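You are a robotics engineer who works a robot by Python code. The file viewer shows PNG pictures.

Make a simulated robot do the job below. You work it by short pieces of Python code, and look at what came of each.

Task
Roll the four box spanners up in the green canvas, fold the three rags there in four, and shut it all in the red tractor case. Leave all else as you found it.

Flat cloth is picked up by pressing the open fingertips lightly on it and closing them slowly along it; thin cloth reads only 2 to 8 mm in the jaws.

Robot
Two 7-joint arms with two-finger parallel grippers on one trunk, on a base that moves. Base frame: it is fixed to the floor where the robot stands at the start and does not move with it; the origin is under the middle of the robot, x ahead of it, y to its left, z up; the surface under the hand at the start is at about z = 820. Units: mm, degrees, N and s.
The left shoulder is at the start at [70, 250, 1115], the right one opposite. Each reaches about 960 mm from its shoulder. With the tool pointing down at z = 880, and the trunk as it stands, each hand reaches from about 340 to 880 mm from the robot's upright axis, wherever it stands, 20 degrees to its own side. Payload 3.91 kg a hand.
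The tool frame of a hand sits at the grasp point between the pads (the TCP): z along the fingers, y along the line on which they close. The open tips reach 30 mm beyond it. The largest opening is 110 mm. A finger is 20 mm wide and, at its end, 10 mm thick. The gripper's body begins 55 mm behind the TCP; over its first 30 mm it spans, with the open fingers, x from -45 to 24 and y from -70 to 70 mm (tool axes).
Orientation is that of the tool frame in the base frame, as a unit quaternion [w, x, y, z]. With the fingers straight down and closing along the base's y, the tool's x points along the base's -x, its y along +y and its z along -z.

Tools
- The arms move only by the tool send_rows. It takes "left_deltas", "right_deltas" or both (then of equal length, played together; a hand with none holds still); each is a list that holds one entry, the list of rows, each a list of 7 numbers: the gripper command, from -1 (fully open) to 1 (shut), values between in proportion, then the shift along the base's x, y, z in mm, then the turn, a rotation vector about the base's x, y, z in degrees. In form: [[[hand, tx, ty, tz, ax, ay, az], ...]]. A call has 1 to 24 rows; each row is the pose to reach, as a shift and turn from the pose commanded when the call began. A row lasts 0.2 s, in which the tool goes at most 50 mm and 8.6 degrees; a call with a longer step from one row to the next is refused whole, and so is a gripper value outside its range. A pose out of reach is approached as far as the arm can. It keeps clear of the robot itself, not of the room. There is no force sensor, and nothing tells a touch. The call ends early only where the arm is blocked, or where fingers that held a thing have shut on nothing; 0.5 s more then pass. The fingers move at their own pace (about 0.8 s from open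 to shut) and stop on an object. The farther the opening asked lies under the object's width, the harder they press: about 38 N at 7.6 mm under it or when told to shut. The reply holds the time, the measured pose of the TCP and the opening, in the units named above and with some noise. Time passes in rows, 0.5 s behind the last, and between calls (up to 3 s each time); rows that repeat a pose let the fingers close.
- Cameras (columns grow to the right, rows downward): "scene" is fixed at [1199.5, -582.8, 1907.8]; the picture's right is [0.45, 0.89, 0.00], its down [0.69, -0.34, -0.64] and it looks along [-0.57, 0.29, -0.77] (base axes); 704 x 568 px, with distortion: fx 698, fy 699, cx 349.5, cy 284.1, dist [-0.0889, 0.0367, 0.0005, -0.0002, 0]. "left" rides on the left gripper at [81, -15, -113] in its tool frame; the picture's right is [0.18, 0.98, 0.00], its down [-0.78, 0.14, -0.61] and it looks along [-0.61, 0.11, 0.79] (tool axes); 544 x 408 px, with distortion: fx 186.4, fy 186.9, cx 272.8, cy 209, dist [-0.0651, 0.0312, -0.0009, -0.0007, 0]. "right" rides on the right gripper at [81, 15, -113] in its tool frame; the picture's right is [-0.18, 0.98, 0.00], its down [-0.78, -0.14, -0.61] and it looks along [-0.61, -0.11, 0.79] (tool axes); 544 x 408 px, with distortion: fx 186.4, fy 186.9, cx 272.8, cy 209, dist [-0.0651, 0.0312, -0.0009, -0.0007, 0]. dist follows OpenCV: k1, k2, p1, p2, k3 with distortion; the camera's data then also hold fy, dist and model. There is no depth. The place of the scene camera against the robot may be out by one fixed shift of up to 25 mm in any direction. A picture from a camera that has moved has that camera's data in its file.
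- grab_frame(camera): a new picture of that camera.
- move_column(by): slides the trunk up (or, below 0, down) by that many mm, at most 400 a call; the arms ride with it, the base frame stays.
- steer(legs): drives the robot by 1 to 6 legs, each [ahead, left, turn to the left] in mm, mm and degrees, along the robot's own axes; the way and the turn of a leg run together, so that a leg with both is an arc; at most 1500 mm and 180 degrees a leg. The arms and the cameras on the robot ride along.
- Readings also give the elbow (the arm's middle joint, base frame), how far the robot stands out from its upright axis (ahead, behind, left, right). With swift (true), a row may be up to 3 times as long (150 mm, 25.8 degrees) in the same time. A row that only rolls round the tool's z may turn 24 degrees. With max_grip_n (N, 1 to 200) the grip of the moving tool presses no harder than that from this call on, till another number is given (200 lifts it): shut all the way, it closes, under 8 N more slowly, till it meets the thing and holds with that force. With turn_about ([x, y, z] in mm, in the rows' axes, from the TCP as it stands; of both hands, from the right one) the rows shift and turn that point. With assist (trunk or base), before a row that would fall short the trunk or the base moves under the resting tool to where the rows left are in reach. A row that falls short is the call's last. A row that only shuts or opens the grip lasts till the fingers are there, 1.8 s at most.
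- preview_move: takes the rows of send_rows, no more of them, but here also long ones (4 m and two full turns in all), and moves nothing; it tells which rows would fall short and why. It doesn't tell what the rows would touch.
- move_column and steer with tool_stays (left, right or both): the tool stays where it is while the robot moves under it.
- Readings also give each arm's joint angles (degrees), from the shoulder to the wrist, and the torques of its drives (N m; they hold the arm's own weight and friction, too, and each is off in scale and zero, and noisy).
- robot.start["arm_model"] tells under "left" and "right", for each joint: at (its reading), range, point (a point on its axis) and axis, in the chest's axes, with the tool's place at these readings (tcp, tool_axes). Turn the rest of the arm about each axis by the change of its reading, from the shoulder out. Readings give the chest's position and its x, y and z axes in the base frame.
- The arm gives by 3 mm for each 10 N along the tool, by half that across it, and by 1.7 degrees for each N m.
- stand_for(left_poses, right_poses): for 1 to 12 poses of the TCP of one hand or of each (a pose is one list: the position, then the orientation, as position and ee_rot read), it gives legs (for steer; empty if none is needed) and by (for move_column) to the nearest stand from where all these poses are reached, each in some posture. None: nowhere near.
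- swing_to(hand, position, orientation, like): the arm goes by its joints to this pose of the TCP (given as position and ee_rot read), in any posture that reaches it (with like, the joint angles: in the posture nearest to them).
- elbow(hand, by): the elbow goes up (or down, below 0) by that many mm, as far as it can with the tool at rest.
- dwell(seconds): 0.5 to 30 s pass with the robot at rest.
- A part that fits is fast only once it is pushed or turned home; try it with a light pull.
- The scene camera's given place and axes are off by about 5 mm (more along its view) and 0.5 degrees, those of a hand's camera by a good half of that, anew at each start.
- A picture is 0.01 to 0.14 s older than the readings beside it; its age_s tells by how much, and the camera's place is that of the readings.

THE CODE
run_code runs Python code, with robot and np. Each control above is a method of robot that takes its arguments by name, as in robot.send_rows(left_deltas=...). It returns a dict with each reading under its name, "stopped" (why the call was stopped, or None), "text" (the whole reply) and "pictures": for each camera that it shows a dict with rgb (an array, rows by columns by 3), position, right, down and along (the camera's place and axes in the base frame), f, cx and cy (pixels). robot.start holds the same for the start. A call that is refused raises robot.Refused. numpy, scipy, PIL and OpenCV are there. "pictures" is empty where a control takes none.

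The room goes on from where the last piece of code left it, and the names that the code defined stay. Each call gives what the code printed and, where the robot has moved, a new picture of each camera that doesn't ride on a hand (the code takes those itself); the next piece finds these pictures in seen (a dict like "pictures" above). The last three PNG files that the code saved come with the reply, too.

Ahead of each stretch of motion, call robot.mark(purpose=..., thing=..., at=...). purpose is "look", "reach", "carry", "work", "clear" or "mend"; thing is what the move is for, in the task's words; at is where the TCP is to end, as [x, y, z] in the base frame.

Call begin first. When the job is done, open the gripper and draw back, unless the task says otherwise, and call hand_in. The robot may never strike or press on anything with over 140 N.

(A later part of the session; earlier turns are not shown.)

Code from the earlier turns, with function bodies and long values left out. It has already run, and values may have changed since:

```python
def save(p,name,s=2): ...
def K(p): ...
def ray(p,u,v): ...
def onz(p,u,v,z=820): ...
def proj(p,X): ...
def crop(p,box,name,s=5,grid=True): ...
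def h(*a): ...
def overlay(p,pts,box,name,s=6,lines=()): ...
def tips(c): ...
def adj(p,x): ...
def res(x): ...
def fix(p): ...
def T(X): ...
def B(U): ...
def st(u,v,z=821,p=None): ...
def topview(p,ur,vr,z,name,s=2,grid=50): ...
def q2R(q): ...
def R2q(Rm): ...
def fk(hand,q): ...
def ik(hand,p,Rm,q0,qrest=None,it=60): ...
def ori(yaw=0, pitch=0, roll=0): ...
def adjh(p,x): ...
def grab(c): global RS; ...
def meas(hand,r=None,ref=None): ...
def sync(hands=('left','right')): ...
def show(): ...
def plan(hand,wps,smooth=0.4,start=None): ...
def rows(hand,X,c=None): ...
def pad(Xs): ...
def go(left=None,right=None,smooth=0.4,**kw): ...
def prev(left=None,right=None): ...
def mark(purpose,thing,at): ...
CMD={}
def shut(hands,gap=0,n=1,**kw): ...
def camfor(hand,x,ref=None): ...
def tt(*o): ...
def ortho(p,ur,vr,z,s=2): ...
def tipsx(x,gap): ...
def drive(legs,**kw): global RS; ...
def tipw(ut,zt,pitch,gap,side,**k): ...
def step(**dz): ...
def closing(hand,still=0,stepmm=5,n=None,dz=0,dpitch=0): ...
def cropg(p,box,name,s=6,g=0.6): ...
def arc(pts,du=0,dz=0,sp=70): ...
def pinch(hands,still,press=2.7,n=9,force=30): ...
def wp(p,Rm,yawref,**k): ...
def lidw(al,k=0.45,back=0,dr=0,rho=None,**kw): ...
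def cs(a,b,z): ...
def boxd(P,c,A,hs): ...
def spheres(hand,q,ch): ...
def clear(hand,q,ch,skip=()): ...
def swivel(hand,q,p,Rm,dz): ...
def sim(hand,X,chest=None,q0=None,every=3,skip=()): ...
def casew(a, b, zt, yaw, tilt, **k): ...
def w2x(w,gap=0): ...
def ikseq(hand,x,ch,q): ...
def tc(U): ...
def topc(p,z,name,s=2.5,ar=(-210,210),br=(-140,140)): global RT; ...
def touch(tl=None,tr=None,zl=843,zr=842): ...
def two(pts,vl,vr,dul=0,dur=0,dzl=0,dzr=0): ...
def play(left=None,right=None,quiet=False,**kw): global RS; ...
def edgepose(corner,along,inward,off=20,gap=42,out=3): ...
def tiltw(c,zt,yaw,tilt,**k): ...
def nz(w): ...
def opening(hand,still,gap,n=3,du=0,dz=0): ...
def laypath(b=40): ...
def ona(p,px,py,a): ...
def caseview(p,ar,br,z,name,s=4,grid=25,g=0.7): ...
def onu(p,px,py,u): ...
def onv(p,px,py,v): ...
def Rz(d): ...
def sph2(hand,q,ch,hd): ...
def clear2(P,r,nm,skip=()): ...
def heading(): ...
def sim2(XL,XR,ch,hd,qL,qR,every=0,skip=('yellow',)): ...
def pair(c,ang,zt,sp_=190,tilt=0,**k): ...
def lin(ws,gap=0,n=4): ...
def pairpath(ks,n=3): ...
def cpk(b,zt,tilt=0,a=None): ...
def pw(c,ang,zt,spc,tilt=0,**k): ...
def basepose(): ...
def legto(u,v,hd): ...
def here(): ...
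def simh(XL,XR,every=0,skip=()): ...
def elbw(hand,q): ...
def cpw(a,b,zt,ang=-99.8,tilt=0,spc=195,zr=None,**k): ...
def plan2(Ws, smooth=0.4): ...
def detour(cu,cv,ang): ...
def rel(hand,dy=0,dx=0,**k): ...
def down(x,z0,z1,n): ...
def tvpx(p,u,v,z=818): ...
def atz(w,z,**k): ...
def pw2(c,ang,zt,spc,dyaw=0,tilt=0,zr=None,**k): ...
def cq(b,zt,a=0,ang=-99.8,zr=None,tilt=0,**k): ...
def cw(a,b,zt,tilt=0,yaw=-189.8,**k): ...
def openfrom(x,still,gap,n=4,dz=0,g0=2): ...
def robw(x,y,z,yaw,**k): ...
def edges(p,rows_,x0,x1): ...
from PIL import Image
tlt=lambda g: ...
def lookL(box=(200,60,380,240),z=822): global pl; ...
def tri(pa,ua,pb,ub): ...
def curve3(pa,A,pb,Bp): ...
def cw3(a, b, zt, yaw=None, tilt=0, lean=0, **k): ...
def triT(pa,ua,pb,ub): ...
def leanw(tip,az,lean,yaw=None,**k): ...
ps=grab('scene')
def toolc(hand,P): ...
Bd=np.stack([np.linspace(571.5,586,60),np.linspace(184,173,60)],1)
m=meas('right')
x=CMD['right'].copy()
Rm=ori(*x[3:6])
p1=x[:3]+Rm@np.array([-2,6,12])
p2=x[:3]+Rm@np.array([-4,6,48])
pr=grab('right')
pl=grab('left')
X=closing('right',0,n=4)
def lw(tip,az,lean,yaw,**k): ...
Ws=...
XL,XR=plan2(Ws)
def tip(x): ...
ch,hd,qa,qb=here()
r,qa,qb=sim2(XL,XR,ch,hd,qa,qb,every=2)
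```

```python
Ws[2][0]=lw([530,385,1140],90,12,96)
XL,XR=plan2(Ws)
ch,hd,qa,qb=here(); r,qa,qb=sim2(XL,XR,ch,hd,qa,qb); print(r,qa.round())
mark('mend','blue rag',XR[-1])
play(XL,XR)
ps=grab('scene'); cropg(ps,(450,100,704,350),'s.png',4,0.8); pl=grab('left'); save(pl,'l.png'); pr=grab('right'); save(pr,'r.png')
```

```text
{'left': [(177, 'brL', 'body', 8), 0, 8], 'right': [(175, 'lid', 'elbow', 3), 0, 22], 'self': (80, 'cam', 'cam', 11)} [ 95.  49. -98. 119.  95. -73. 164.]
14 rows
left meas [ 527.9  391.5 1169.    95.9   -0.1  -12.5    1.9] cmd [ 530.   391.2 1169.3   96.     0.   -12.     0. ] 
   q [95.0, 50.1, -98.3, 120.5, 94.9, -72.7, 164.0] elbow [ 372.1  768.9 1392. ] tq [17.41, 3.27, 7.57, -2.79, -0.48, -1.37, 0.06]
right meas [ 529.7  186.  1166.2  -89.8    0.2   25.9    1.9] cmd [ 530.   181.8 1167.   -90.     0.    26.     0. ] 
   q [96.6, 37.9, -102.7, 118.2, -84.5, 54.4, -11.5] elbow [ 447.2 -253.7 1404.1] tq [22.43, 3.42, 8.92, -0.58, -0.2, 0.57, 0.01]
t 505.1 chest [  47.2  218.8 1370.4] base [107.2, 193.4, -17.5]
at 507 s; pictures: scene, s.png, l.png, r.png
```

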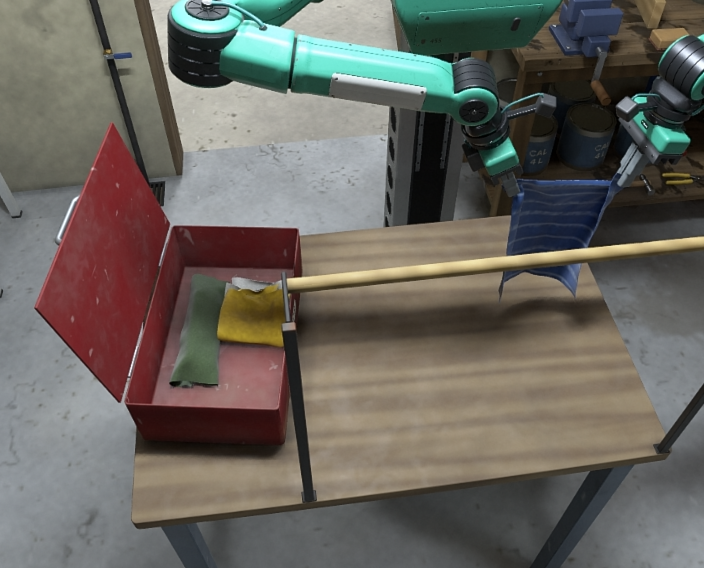

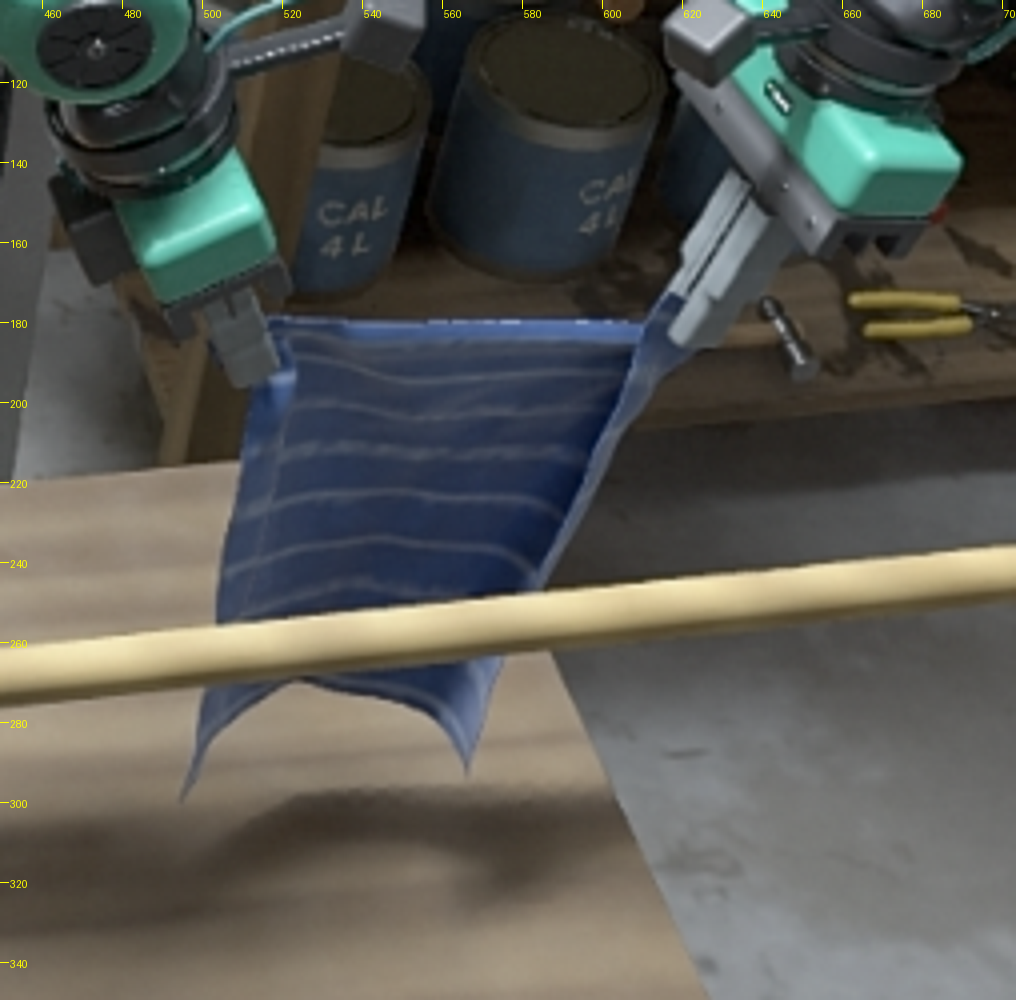

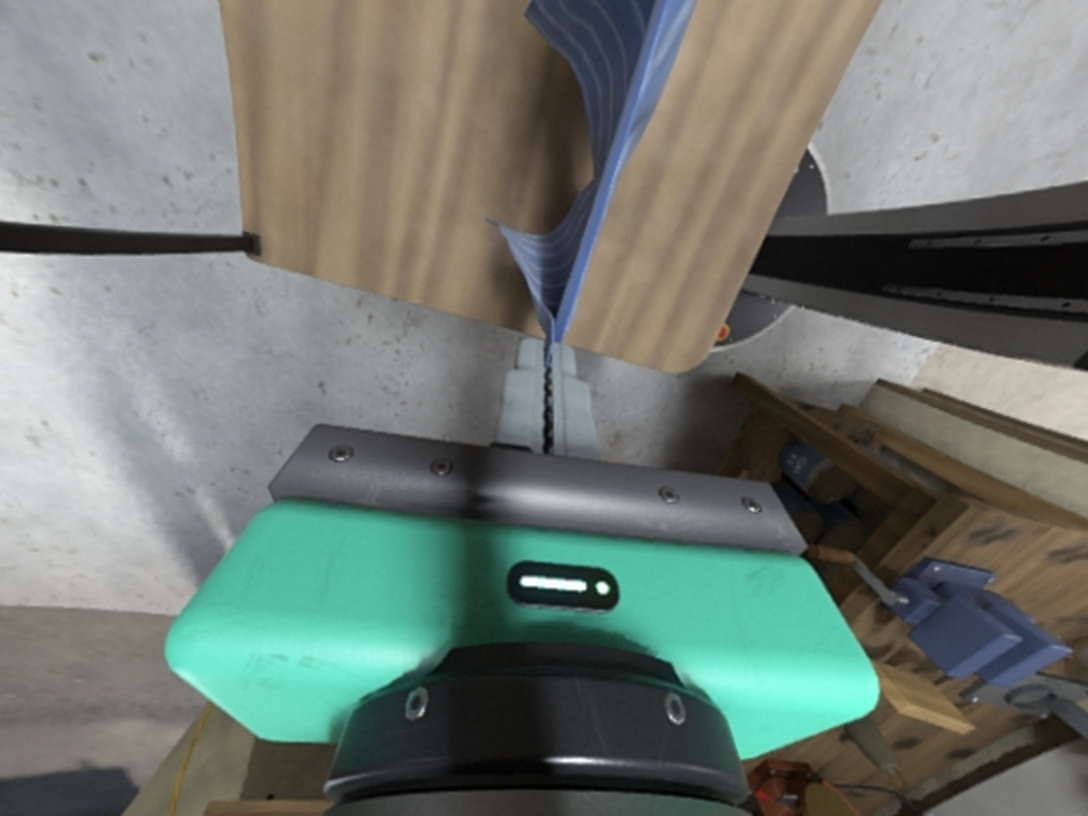

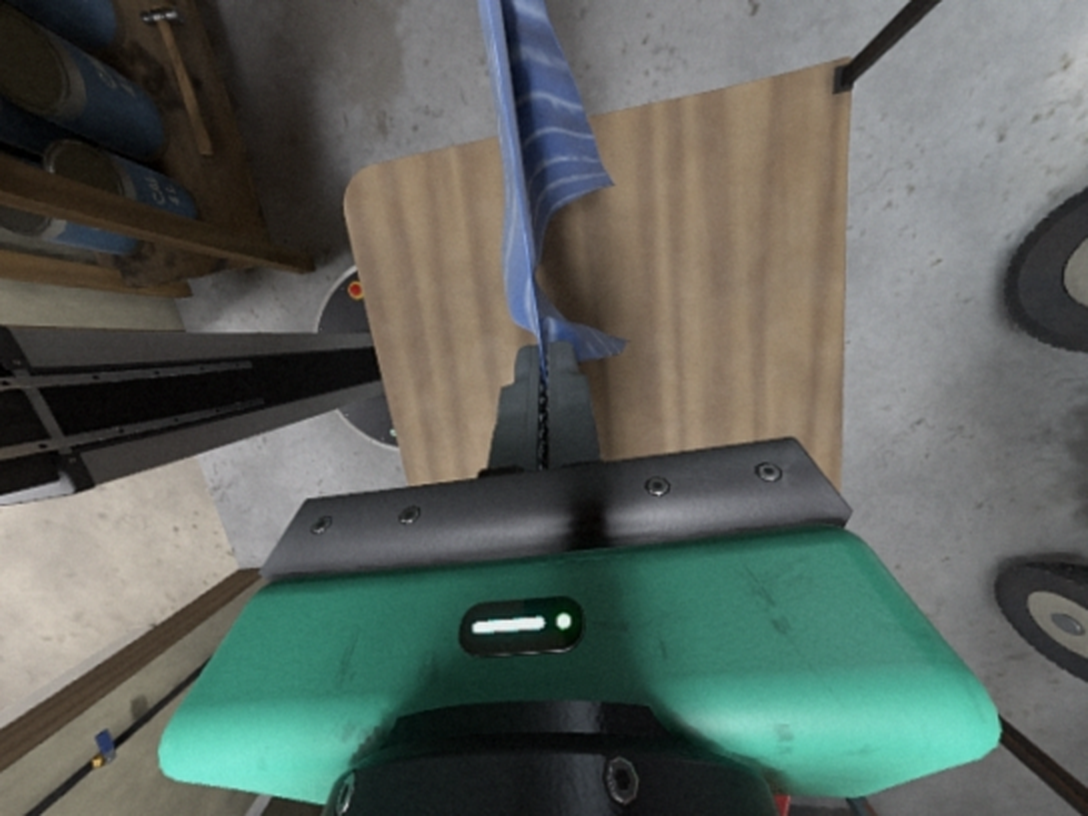

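```python
print('BR',triT(pr,(313.5,171),ps,(495,299)),triT(pl,(262.5,6),ps,(495,299)))
print('BL',triT(pr,(306.5,92),ps,(566.5,293)),triT(pl,(243,110),ps,(566.5,293)))
for px in [(185,82),(220,75),(330,50),(415,31)]: print(st(*px,817,pr).round(0))
for px in [(135,133),(200,149),(250,162),(320,182)]: print(st(*px,817,pl).round(0))
for px in [(560,219),(600,298),(625,345),(660,425)]: print(st(*px,817,ps).round(0))
topview(pl,(250,870),(250,520),817,'tv.png',2,50)
```

```text
BR (array([589.1, 193.8, 931.3]), 11.3) (array([583.4, 190. , 923.8]), 5.7)
BL (array([592.7, 331.8, 938.5]), 18.3) (array([583.3, 333.3, 916.4]), 11.9)
[323. 452. 817.]
[413. 449. 817.]
[672. 449. 817.]
[848. 446. 817.]
[828. 446. 817.]
[676. 444. 817.]
[550. 444. 817.]
[353. 447. 817.]
[297. 431. 817.]
[524. 437. 817.]
[640. 443. 817.]
[812. 440. 817.]
at 507 s; pictures: tv.png
```

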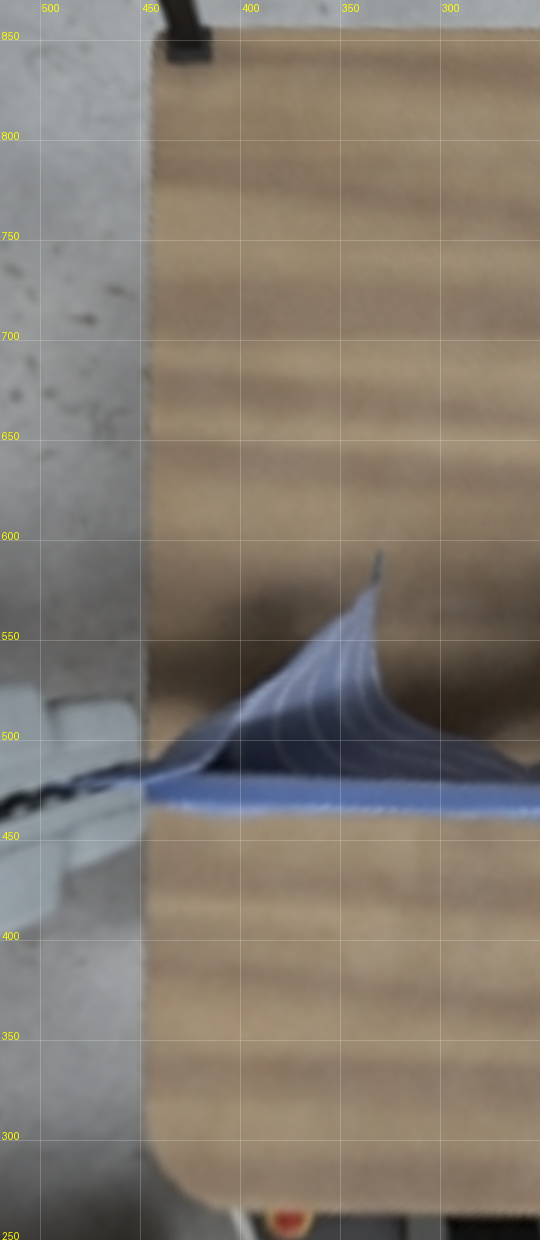

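```python
def pr2(u,z,vr=255,spc=187,du=0,**k):
    return [lw([u+du,vr+spc,z],90,12,96,**k),lw([u,vr,z],-90,26,-90,**k)]
Ws=[pr2(590,1060,sp=150),pr2(580,1036,sp=100),pr2(535,995,sp=110),pr2(480,958,sp=110),pr2(425,932,sp=110)]
XL,XR=plan2(Ws)
ch,hd,qa,qb=here(); r,qa,qb=sim2(XL,XR,ch,hd,qa,qb,every=3); print(r, len(XL))
XL2,XR2=[np.array([w2x(w[i]) for w in (pr2(470,925),pr2(520,895),pr2(552,835))]) for i in (0,1)]
r2,qa,qb=sim2(XL2,XR2,ch,hd,qa,qb,every=1); print(r2)
```

```text
0  l [ 94.  50. -99. 119.  95. -73. 163.] e0 (178, 'brL', 'body') r [  96.   38. -103.  117.  -85.   54.  -13.] e0 (192, 'rod', 'wrist') 84
3  l [  89.   51. -101.  110.   92.  -69.  153.] e0 (138, 'brL', 'wrist') r [  90.   29. -105.  105.  -87.   51.  -16.] e0 (146, 'rod', 'wrist') 82
6  l [  85.   52. -104.  110.   88.  -64.  152.] e0 (151, 'brL', 'wrist') r [  86.   27. -108.  103.  -92.   46.  -13.] e0 (160, 'rod', 'wrist') 81
9  l [  81.   55. -107.  116.   80.  -60.  157.] e0 (205, 'brL', 'wrist') r [  82.   27. -112.  109. -104.   43.   -3.] e0 (217, 'brR', 'elbow') 81
12  l [  76.   57. -110.  122.   70.  -57.  164.] e0 (267, 'brL', 'wrist') r [  78.   26. -114.  115. -117.   43.    8.] e0 (222, 'brR', 'elbow') 81
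15  l [  74.   59. -112.  126.   64.  -56.  168.] e0 (304, 'brL', 'wrist') r [  74.   26. -115.  118. -125.   45.   14.] e0 (221, 'lid', 'elbow') 81
{'left': [(132, 'brL', 'wrist', 4), 0, 4], 'right': [(138, 'rod', 'wrist', 4), 0, 26], 'self': (81, 'cam', 'cam', 4)} 16
0  l [  75.   55. -111.  118.   70.  -55.  163.] e0 (264, 'brL', 'wrist') r [  77.   25. -115.  111. -117.   40.    6.] e0 (221, 'brR', 'elbow') 81
1  l [  73.   50. -111.  108.   74.  -52.  156.] e0 (233, 'brL', 'wrist') r [  76.   23. -117.  100. -108.   36.   -5.] e0 (217, 'brR', 'elbow') 81
2  l [  69.   44. -111.   96.   77.  -47.  150.] e0 (232, 'postL', 'body') r [  71.   20. -118.   88. -101.   31.  -16.] e0 (210, 'wallL', 'fore') 81
{'left': [(232, 'postL', 'body', 2), 0, 9], 'right': [(210, 'wallL', 'fore', 2), 0, 29], 'self': (81, 'cam', 'cam', 0)}
at 507 s; pictures: none, as the robot has not moved
```

```python
def pr2(u,z,vr=255,spc=187,du=0,**k):
    return [lw([u+du,vr+spc,z],90,12,88,**k),lw([u,vr,z],-90,26,-90,**k)]
Ws=[pr2(590,1060,sp=150),pr2(580,1036,sp=100),pr2(535,995,sp=110),pr2(480,958,sp=110),pr2(425,932,sp=110)]
XL,XR=plan2(Ws)
mark('work','blue rag',XR[-1])
play(XL,XR)
ps=grab('scene'); cropg(ps,(450,130,704,380),'s.png',4,0.8); pl=grab('left'); save(pl,'l.png'); pr=grab('right'); save(pr,'r.png')
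```

```text
16 rows
left meas [423.1 449.  961.1  88.2   0.2 -12.7   1.9] cmd [425.  448.2 961.3  88.    0.  -12.    0. ] 
   q [72.7, 59.6, -111.1, 126.4, 64.0, -55.6, 159.5] elbow [ 307.   809.2 1298.1] tq [13.06, 8.87, 5.88, 1.43, -0.23, -1.09, 0.06]
right meas [425.5 245.9 959.1 -89.8   0.3  25.6   1.9] cmd [425.  241.8 959.  -90.    0.   26.    0. ] 
   q [74.3, 25.7, -114.1, 117.8, -125.0, 45.7, 14.4] elbow [ 472.5 -180.9 1262.9] tq [20.36, 2.45, 7.24, 3.19, 0.04, 0.44, 0.05]
t 510.9 chest [  46.6  219.6 1370.1] base [107.2, 193.4, -17.5]
at 511 s; pictures: scene, s.png, l.png, r.png
```

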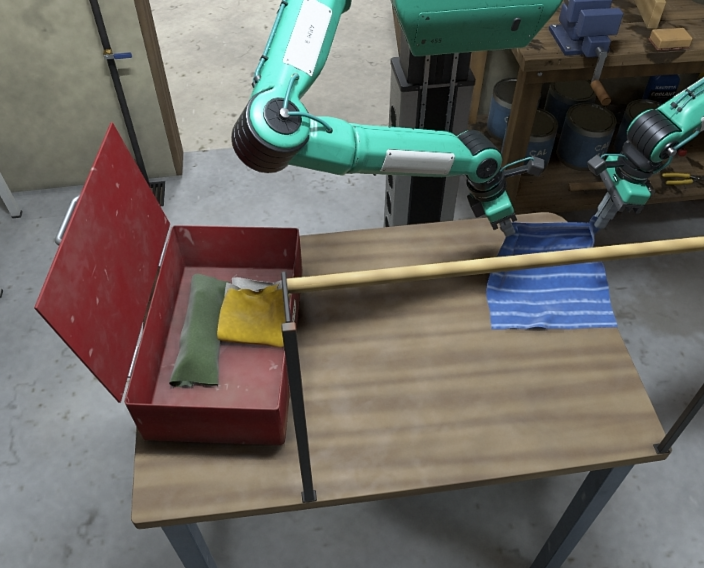

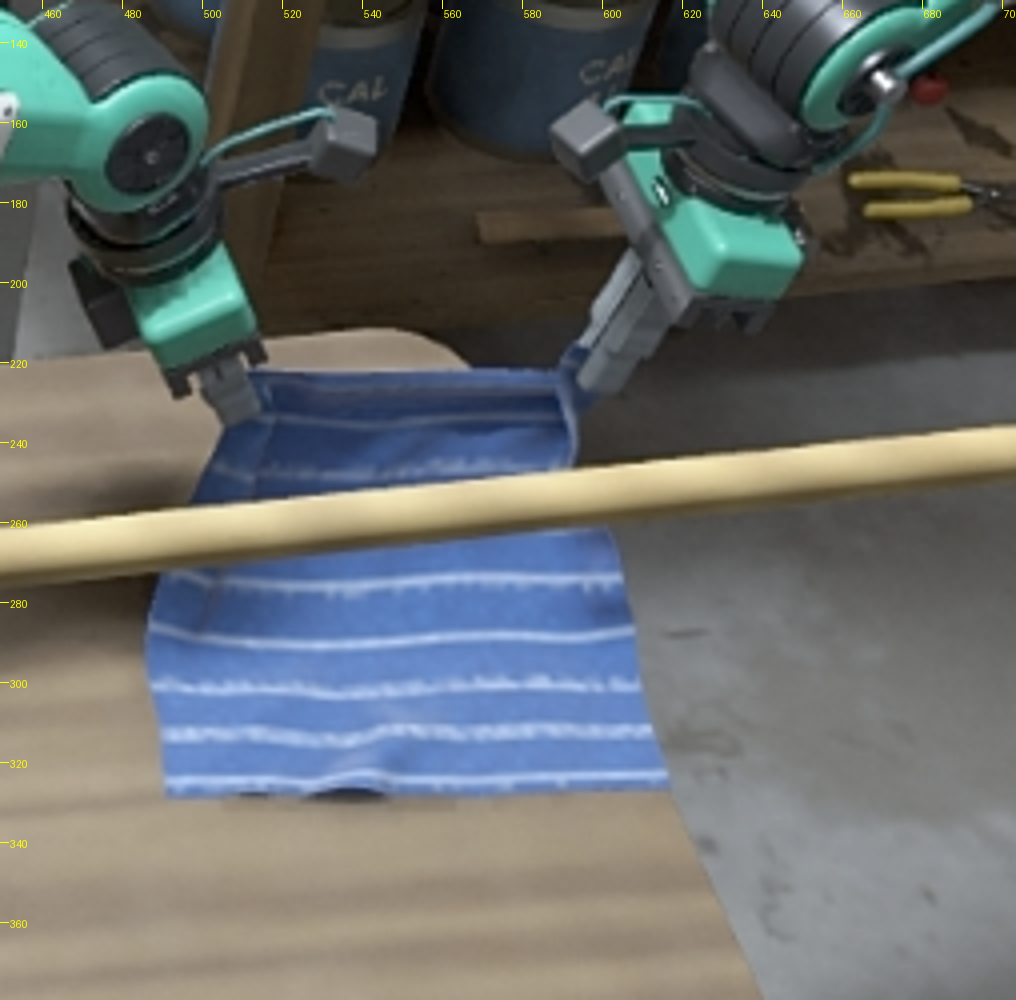

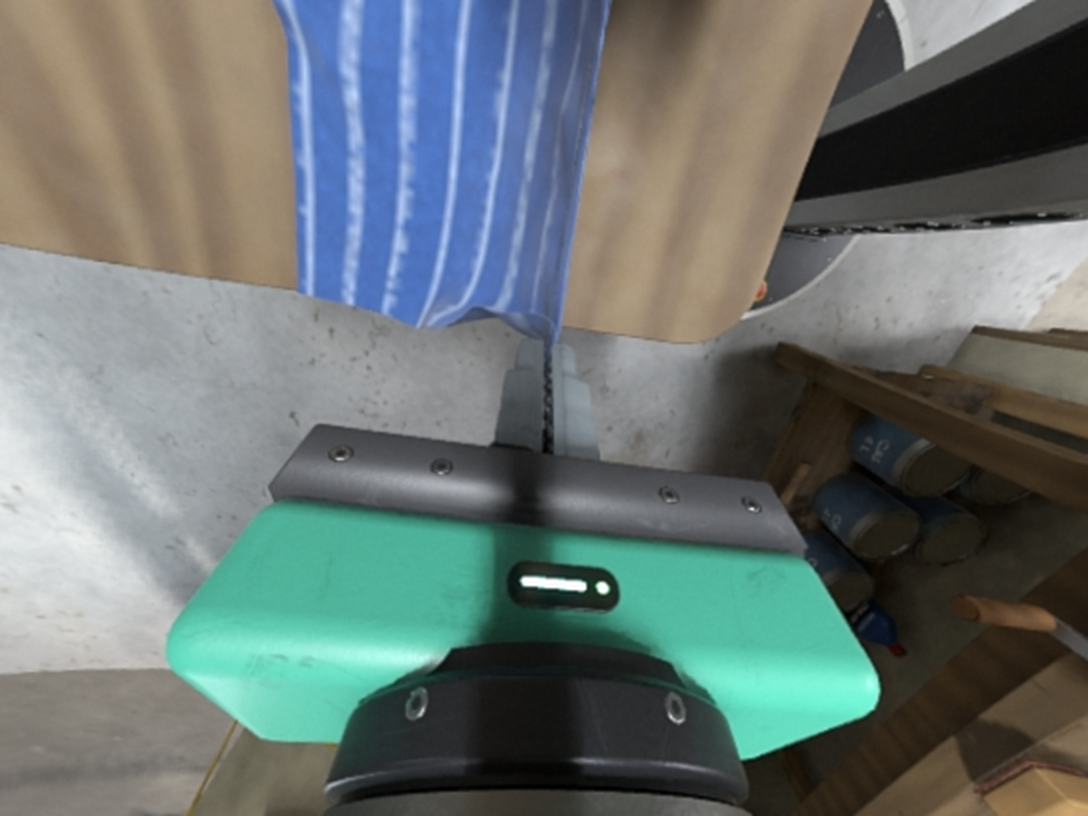

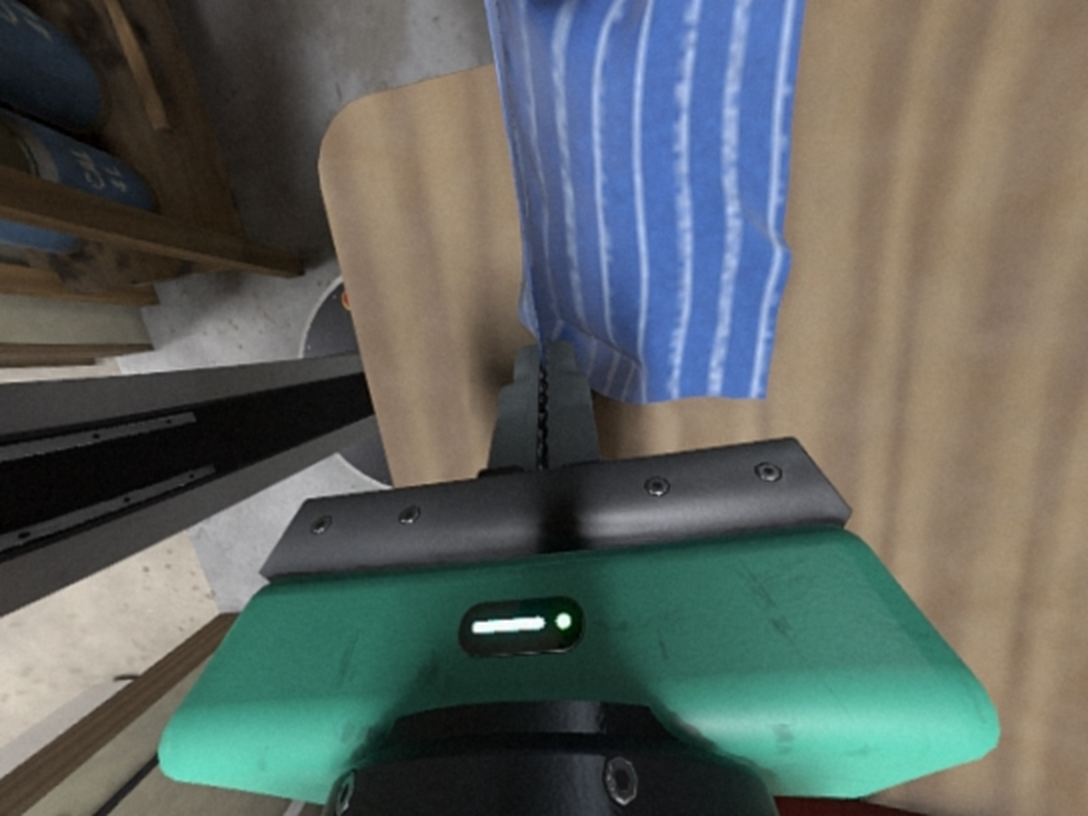

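```python
a1=topview(pl,(380,660),(170,520),818,None,3,25); a2=topview(pr,(380,660),(170,520),818,None,3,25); a3=topview(ps,(380,660),(170,520),818,None,3,25)
a1.save('l.png'); a2.save('r.png'); a3.save('s.png')
```

```text
at 511 s; pictures: l.png, r.png, s.png
```

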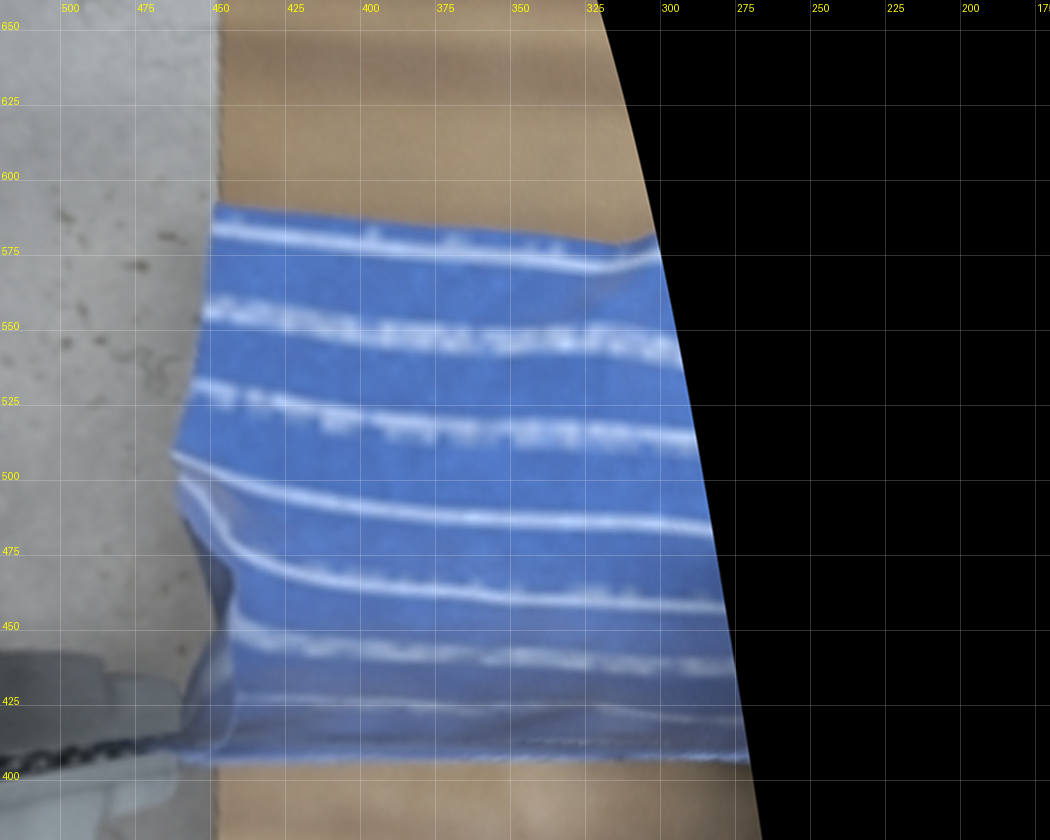

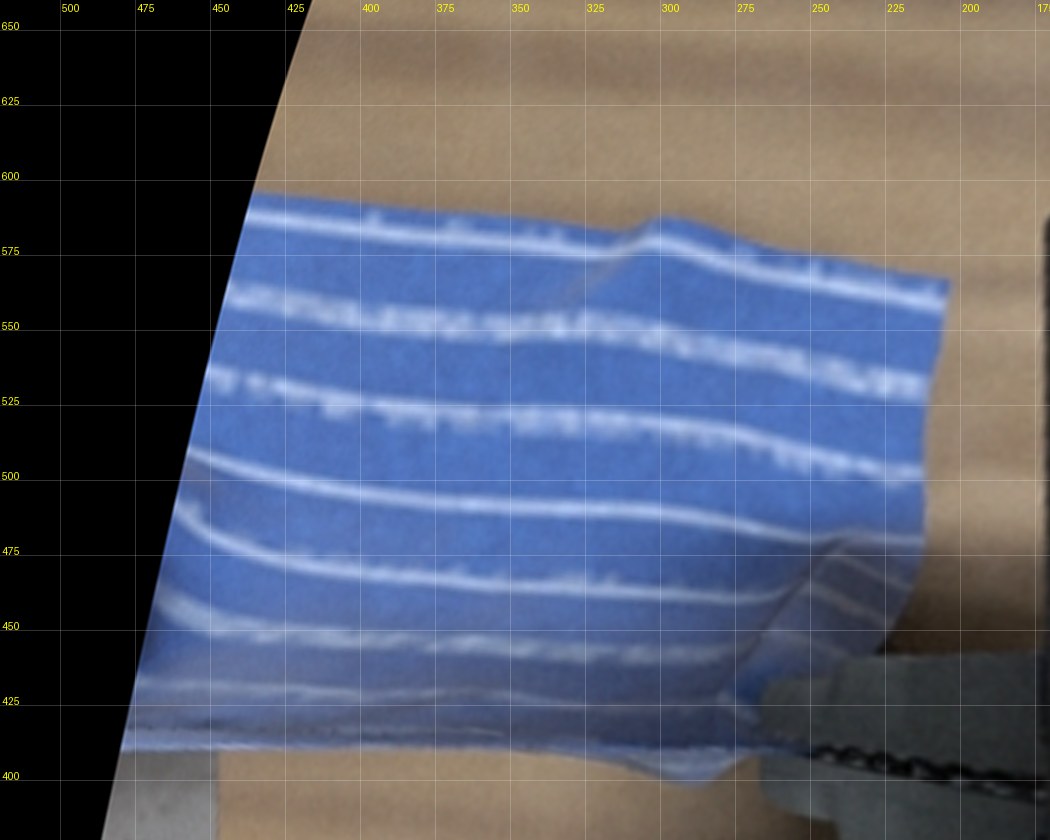

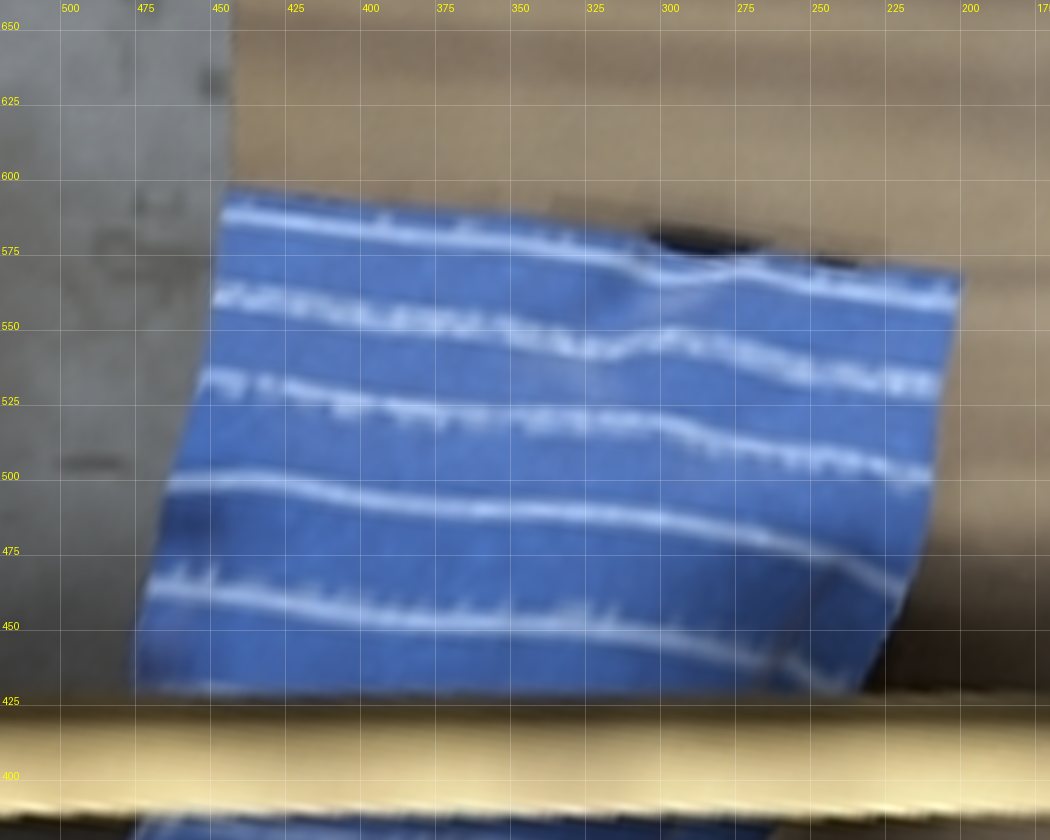

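```python
Ws=[pr2(420,950,vr=272,du=-8,spc=186,sp=80),pr2(392,936,vr=279,du=-18,spc=185,sp=80)]
XL,XR=plan2(Ws,0.3)
ch,hd,qa,qb=here(); r,qa,qb=sim2(XL,XR,ch,hd,qa,qb); print(r, qa.round(), len(XL))
play(XL,XR)
ps=grab('scene'); pl=grab('left'); pr=grab('right')
a1=topview(pl,(340,620),(170,520),818,None,3,25); a2=topview(pr,(340,620),(170,520),818,None,3,25)
a1.save('l.png'); a2.save('r.png'); cropg(ps,(450,130,704,380),'s.png',4,0.8)
```

```text
{'left': [(306, 'brL', 'wrist', 0), 0, 11], 'right': [(222, 'lid', 'elbow', 0), 0, 24], 'self': (78, 'cam', 'cam', 3)} [  71.   65. -113.  133.   58.  -56.  161.] 6
6 rows
left meas [372.7 471.1 965.3  88.2   0.1 -12.7   1.9] cmd [374.  470.2 965.3  88.    0.  -12.    0. ] 
   q [72.0, 66.4, -114.4, 133.3, 58.3, -54.9, 161.1] elbow [ 265.4  832.1 1307. ] tq [10.48, 8.73, 5.47, 1.82, 0.1, -1.02, 0.05]
right meas [392.  270.2 963.  -90.2   0.1  25.6   1.9] cmd [392.  265.8 963.  -90.    0.   26.    0. ] 
   q [72.1, 22.0, -113.2, 120.2, -130.2, 49.9, 22.0] elbow [ 476.9 -156.2 1246.1] tq [19.81, 2.21, 7.39, 4.09, -0.11, 0.27, 0.04]
t 512.5 chest [  46.2  219.9 1369.6] base [107.2, 193.4, -17.5]
at 513 s; pictures: scene, l.png, r.png, s.png
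```

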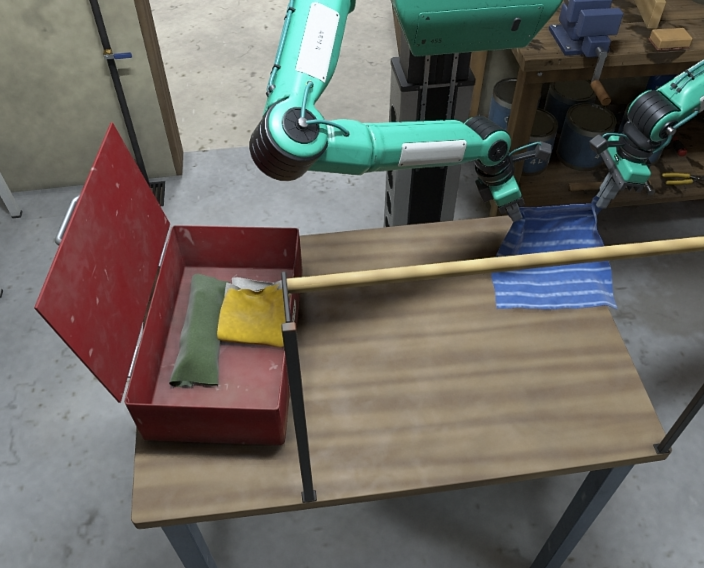

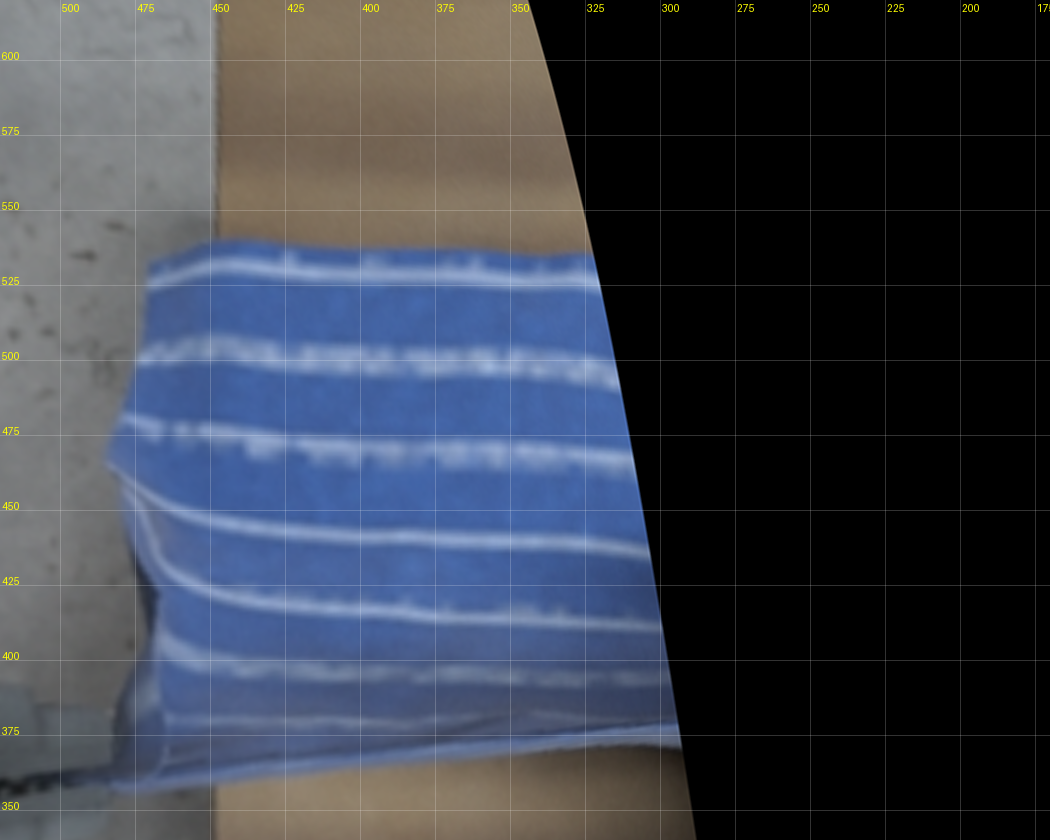

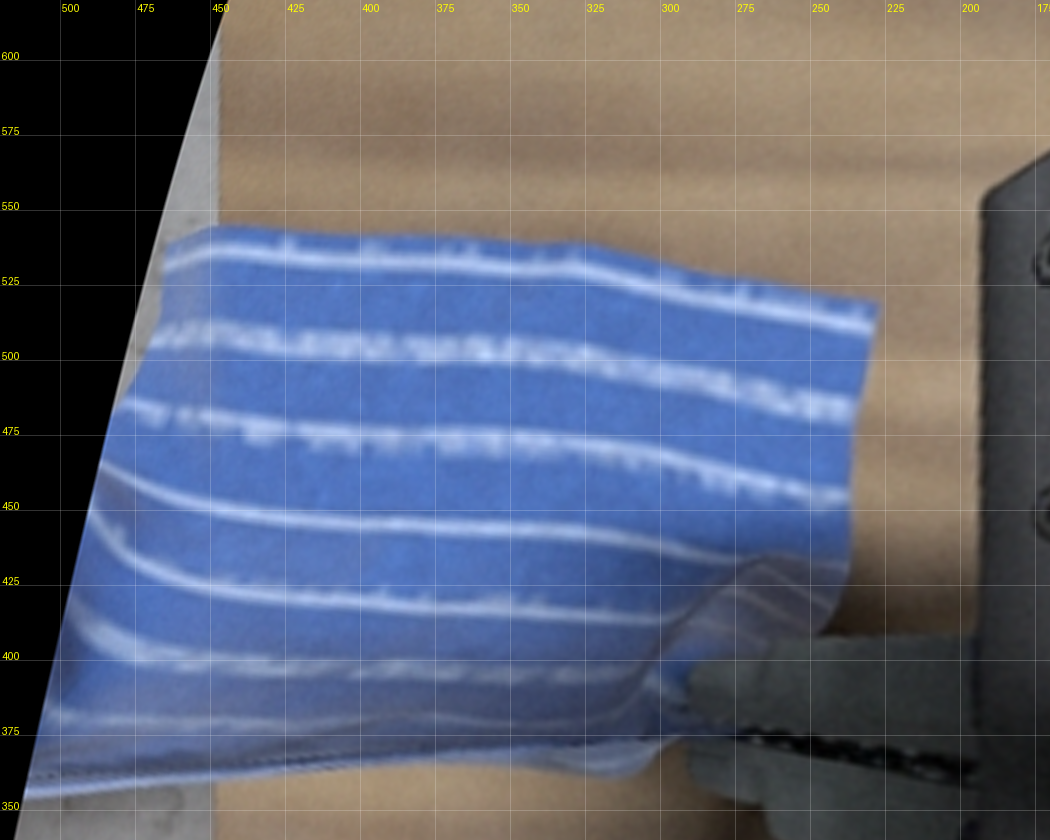

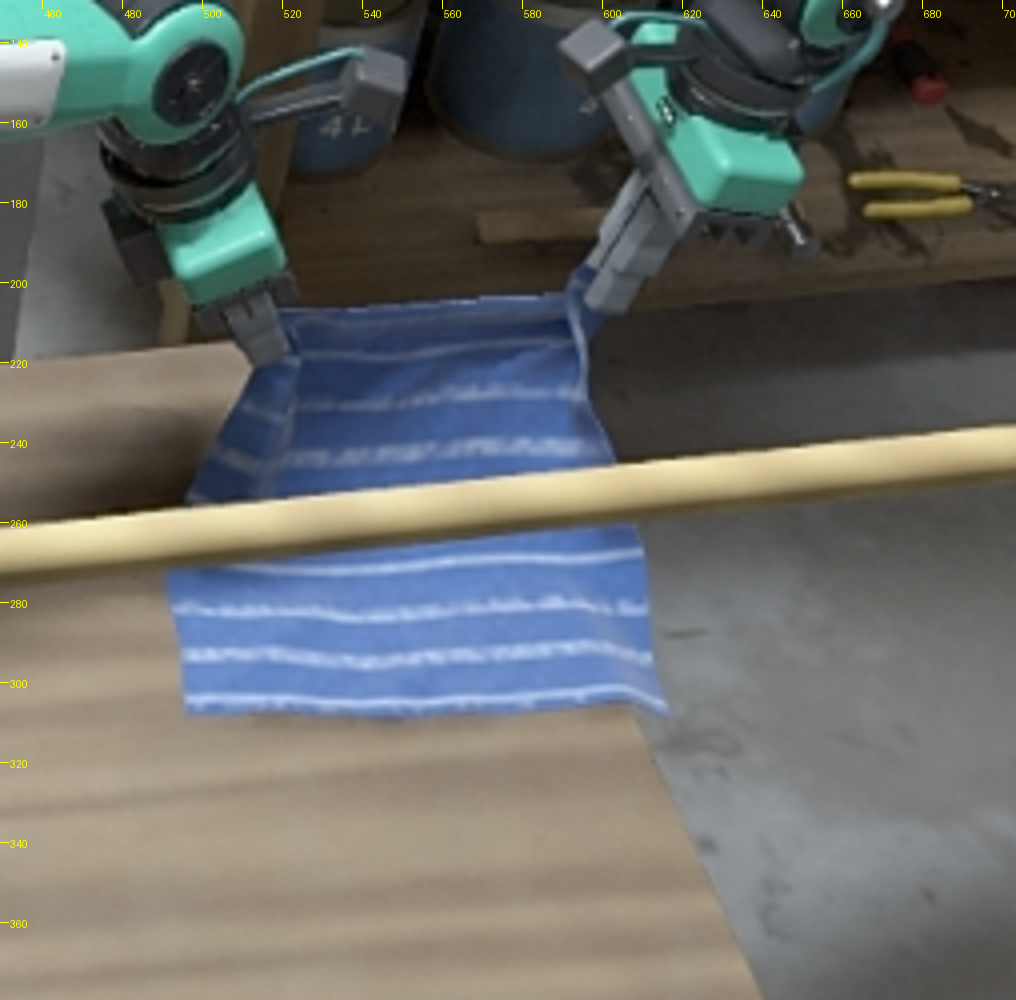

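```python
Ws=[pr2(392,922,vr=266,du=-4,spc=185,sp=80),pr2(430,912,vr=253,du=8,spc=185,sp=100),pr2(474,878,vr=244,du=15,spc=185,sp=100),pr2(497,838,vr=241,du=16,spc=185,sp=80)]
XL,XR=plan2(Ws,0.3)
ch,hd,qa,qb=here(); r,qa,qb=sim2(XL,XR,ch,hd,qa,qb); print(r, qa.round(), len(XL))
mark('work','blue rag',XR[-1])
play(XL,XR)
ps=grab('scene'); pl=grab('left'); pr=grab('right')
save(pl,'l.png'); save(pr,'r.png'); cropg(ps,(450,160,704,380),'s.png',4,0.8)
```

```text
{'left': [(265, 'brL', 'wrist', 8), 0, 10], 'right': [(199, 'wallL', 'fore', 11), 0, 24], 'self': (76, 'cam', 'cam', 2)} [  68.   45. -112.  102.   70.  -48.  150.] 12
12 rows
left meas [511.5 433.2 867.2  88.2   0.2 -12.6   1.9] cmd [513.  432.2 867.3  88.    0.  -12.    0. ] 
   q [68.5, 46.4, -112.2, 103.4, 69.9, -47.2, 150.7] elbow [ 367.5  751.4 1255.6] tq [16.81, 8.85, 6.51, 0.68, -0.33, -0.68, 0.08]
right meas [497.8 232.  865.2 -90.2   0.   25.6   1.9] cmd [497.  227.8 865.  -90.    0.   26.    0. ] 
   q [71.2, 22.8, -119.3, 98.7, -116.1, 33.0, -0.9] elbow [ 472.3 -161.8 1239. ] tq [22.25, 2.36, 7.01, 2.42, -0.05, 0.01, -0.03]
t 515.3 chest [  47.1  219.1 1368.4] base [107.2, 193.4, -17.5]
at 515 s; pictures: scene, l.png, r.png, s.png
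```

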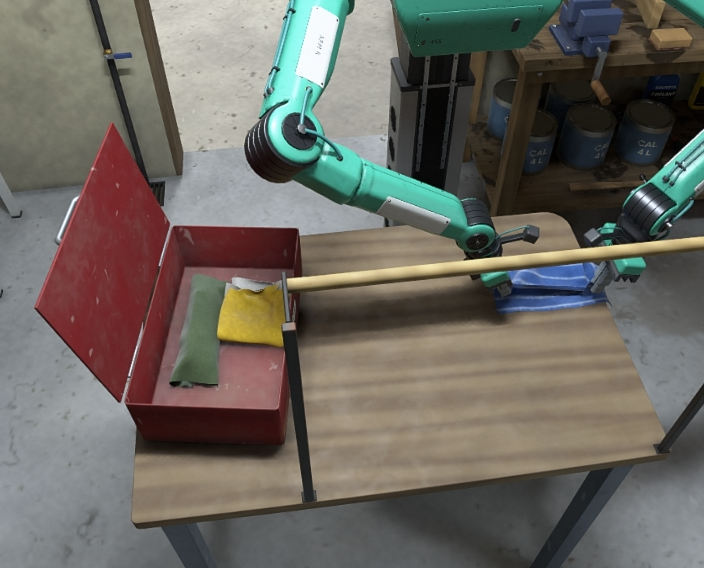

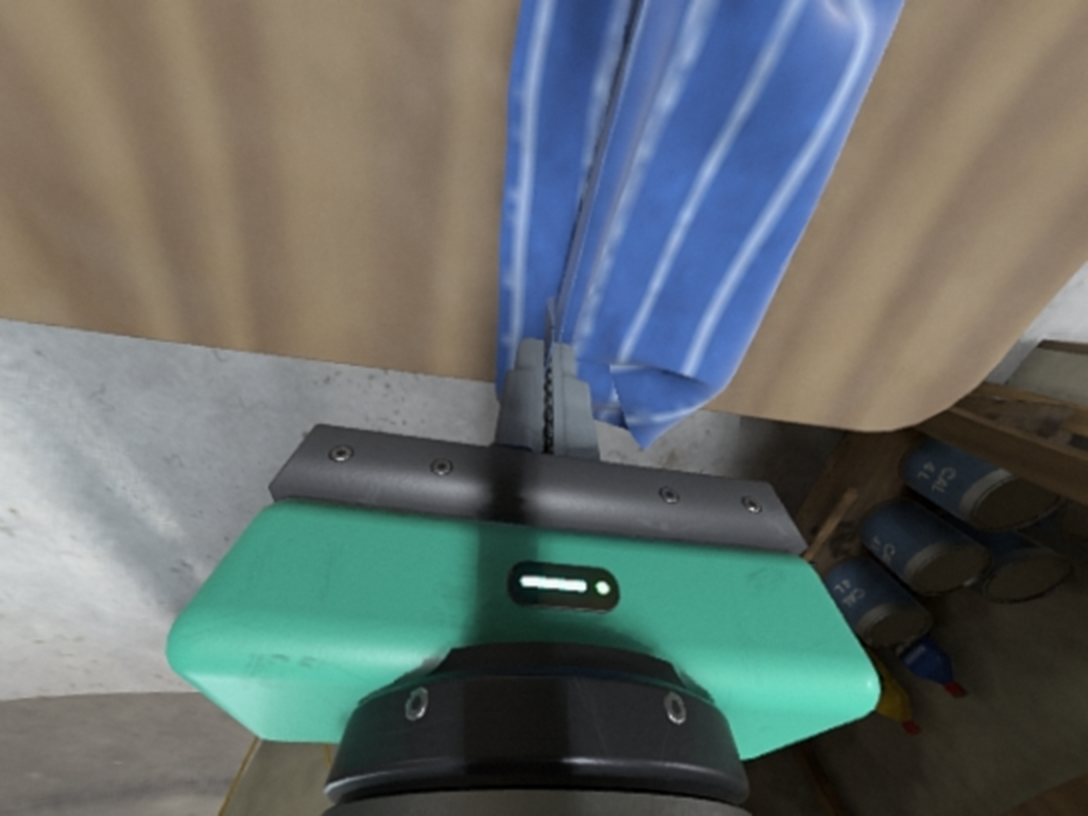

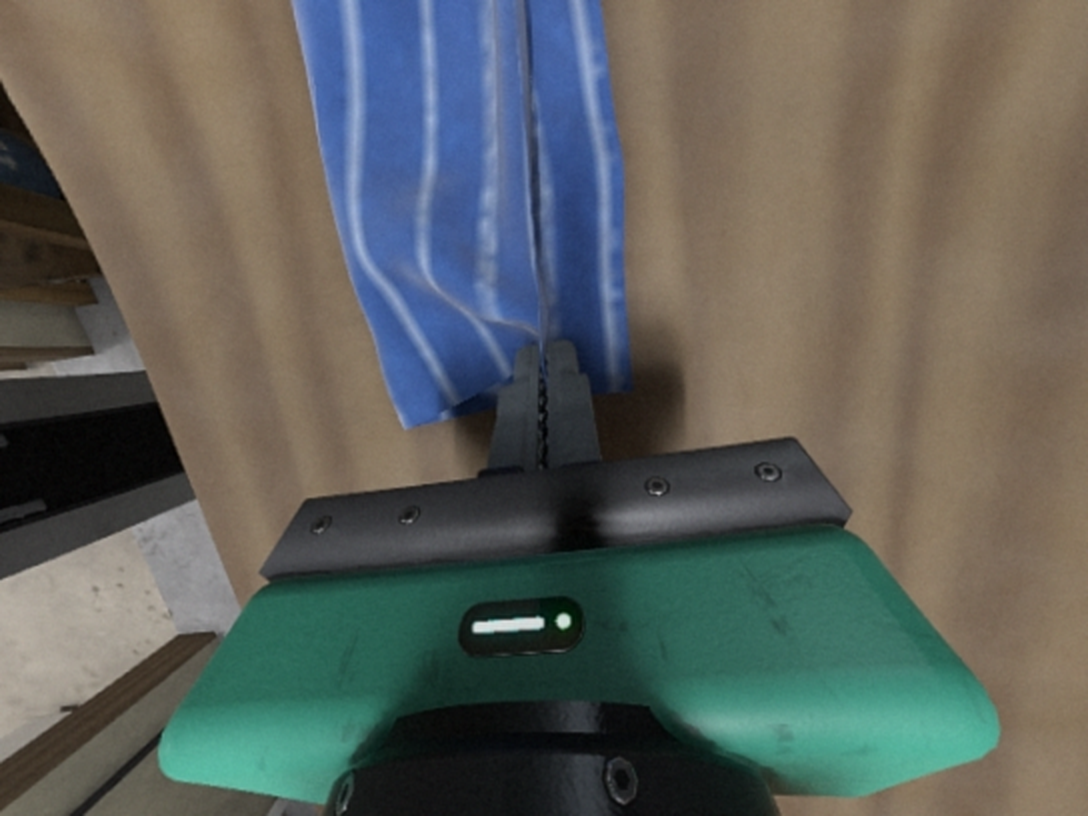

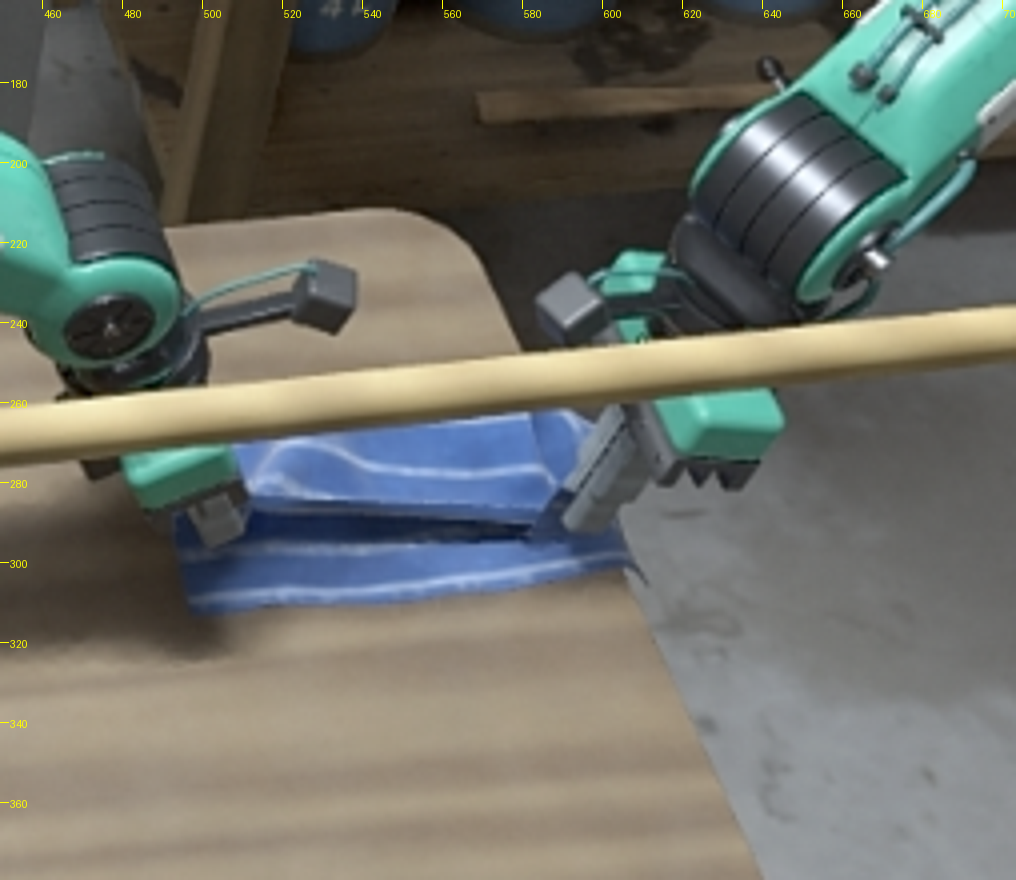

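```python
a1=topview(pl,(360,580),(300,520),818,None,4,25); a2=topview(pr,(360,580),(180,400),818,None,4,25)
W=Image.new('RGB',(1760,880)); W.paste(a1,(0,0)); W.paste(a2,(880,0)); W.save('tv.png')
cropg(pl,(230,130,390,240),'l.png',8,0.8)
```

```text
at 515 s; pictures: tv.png, l.png
```

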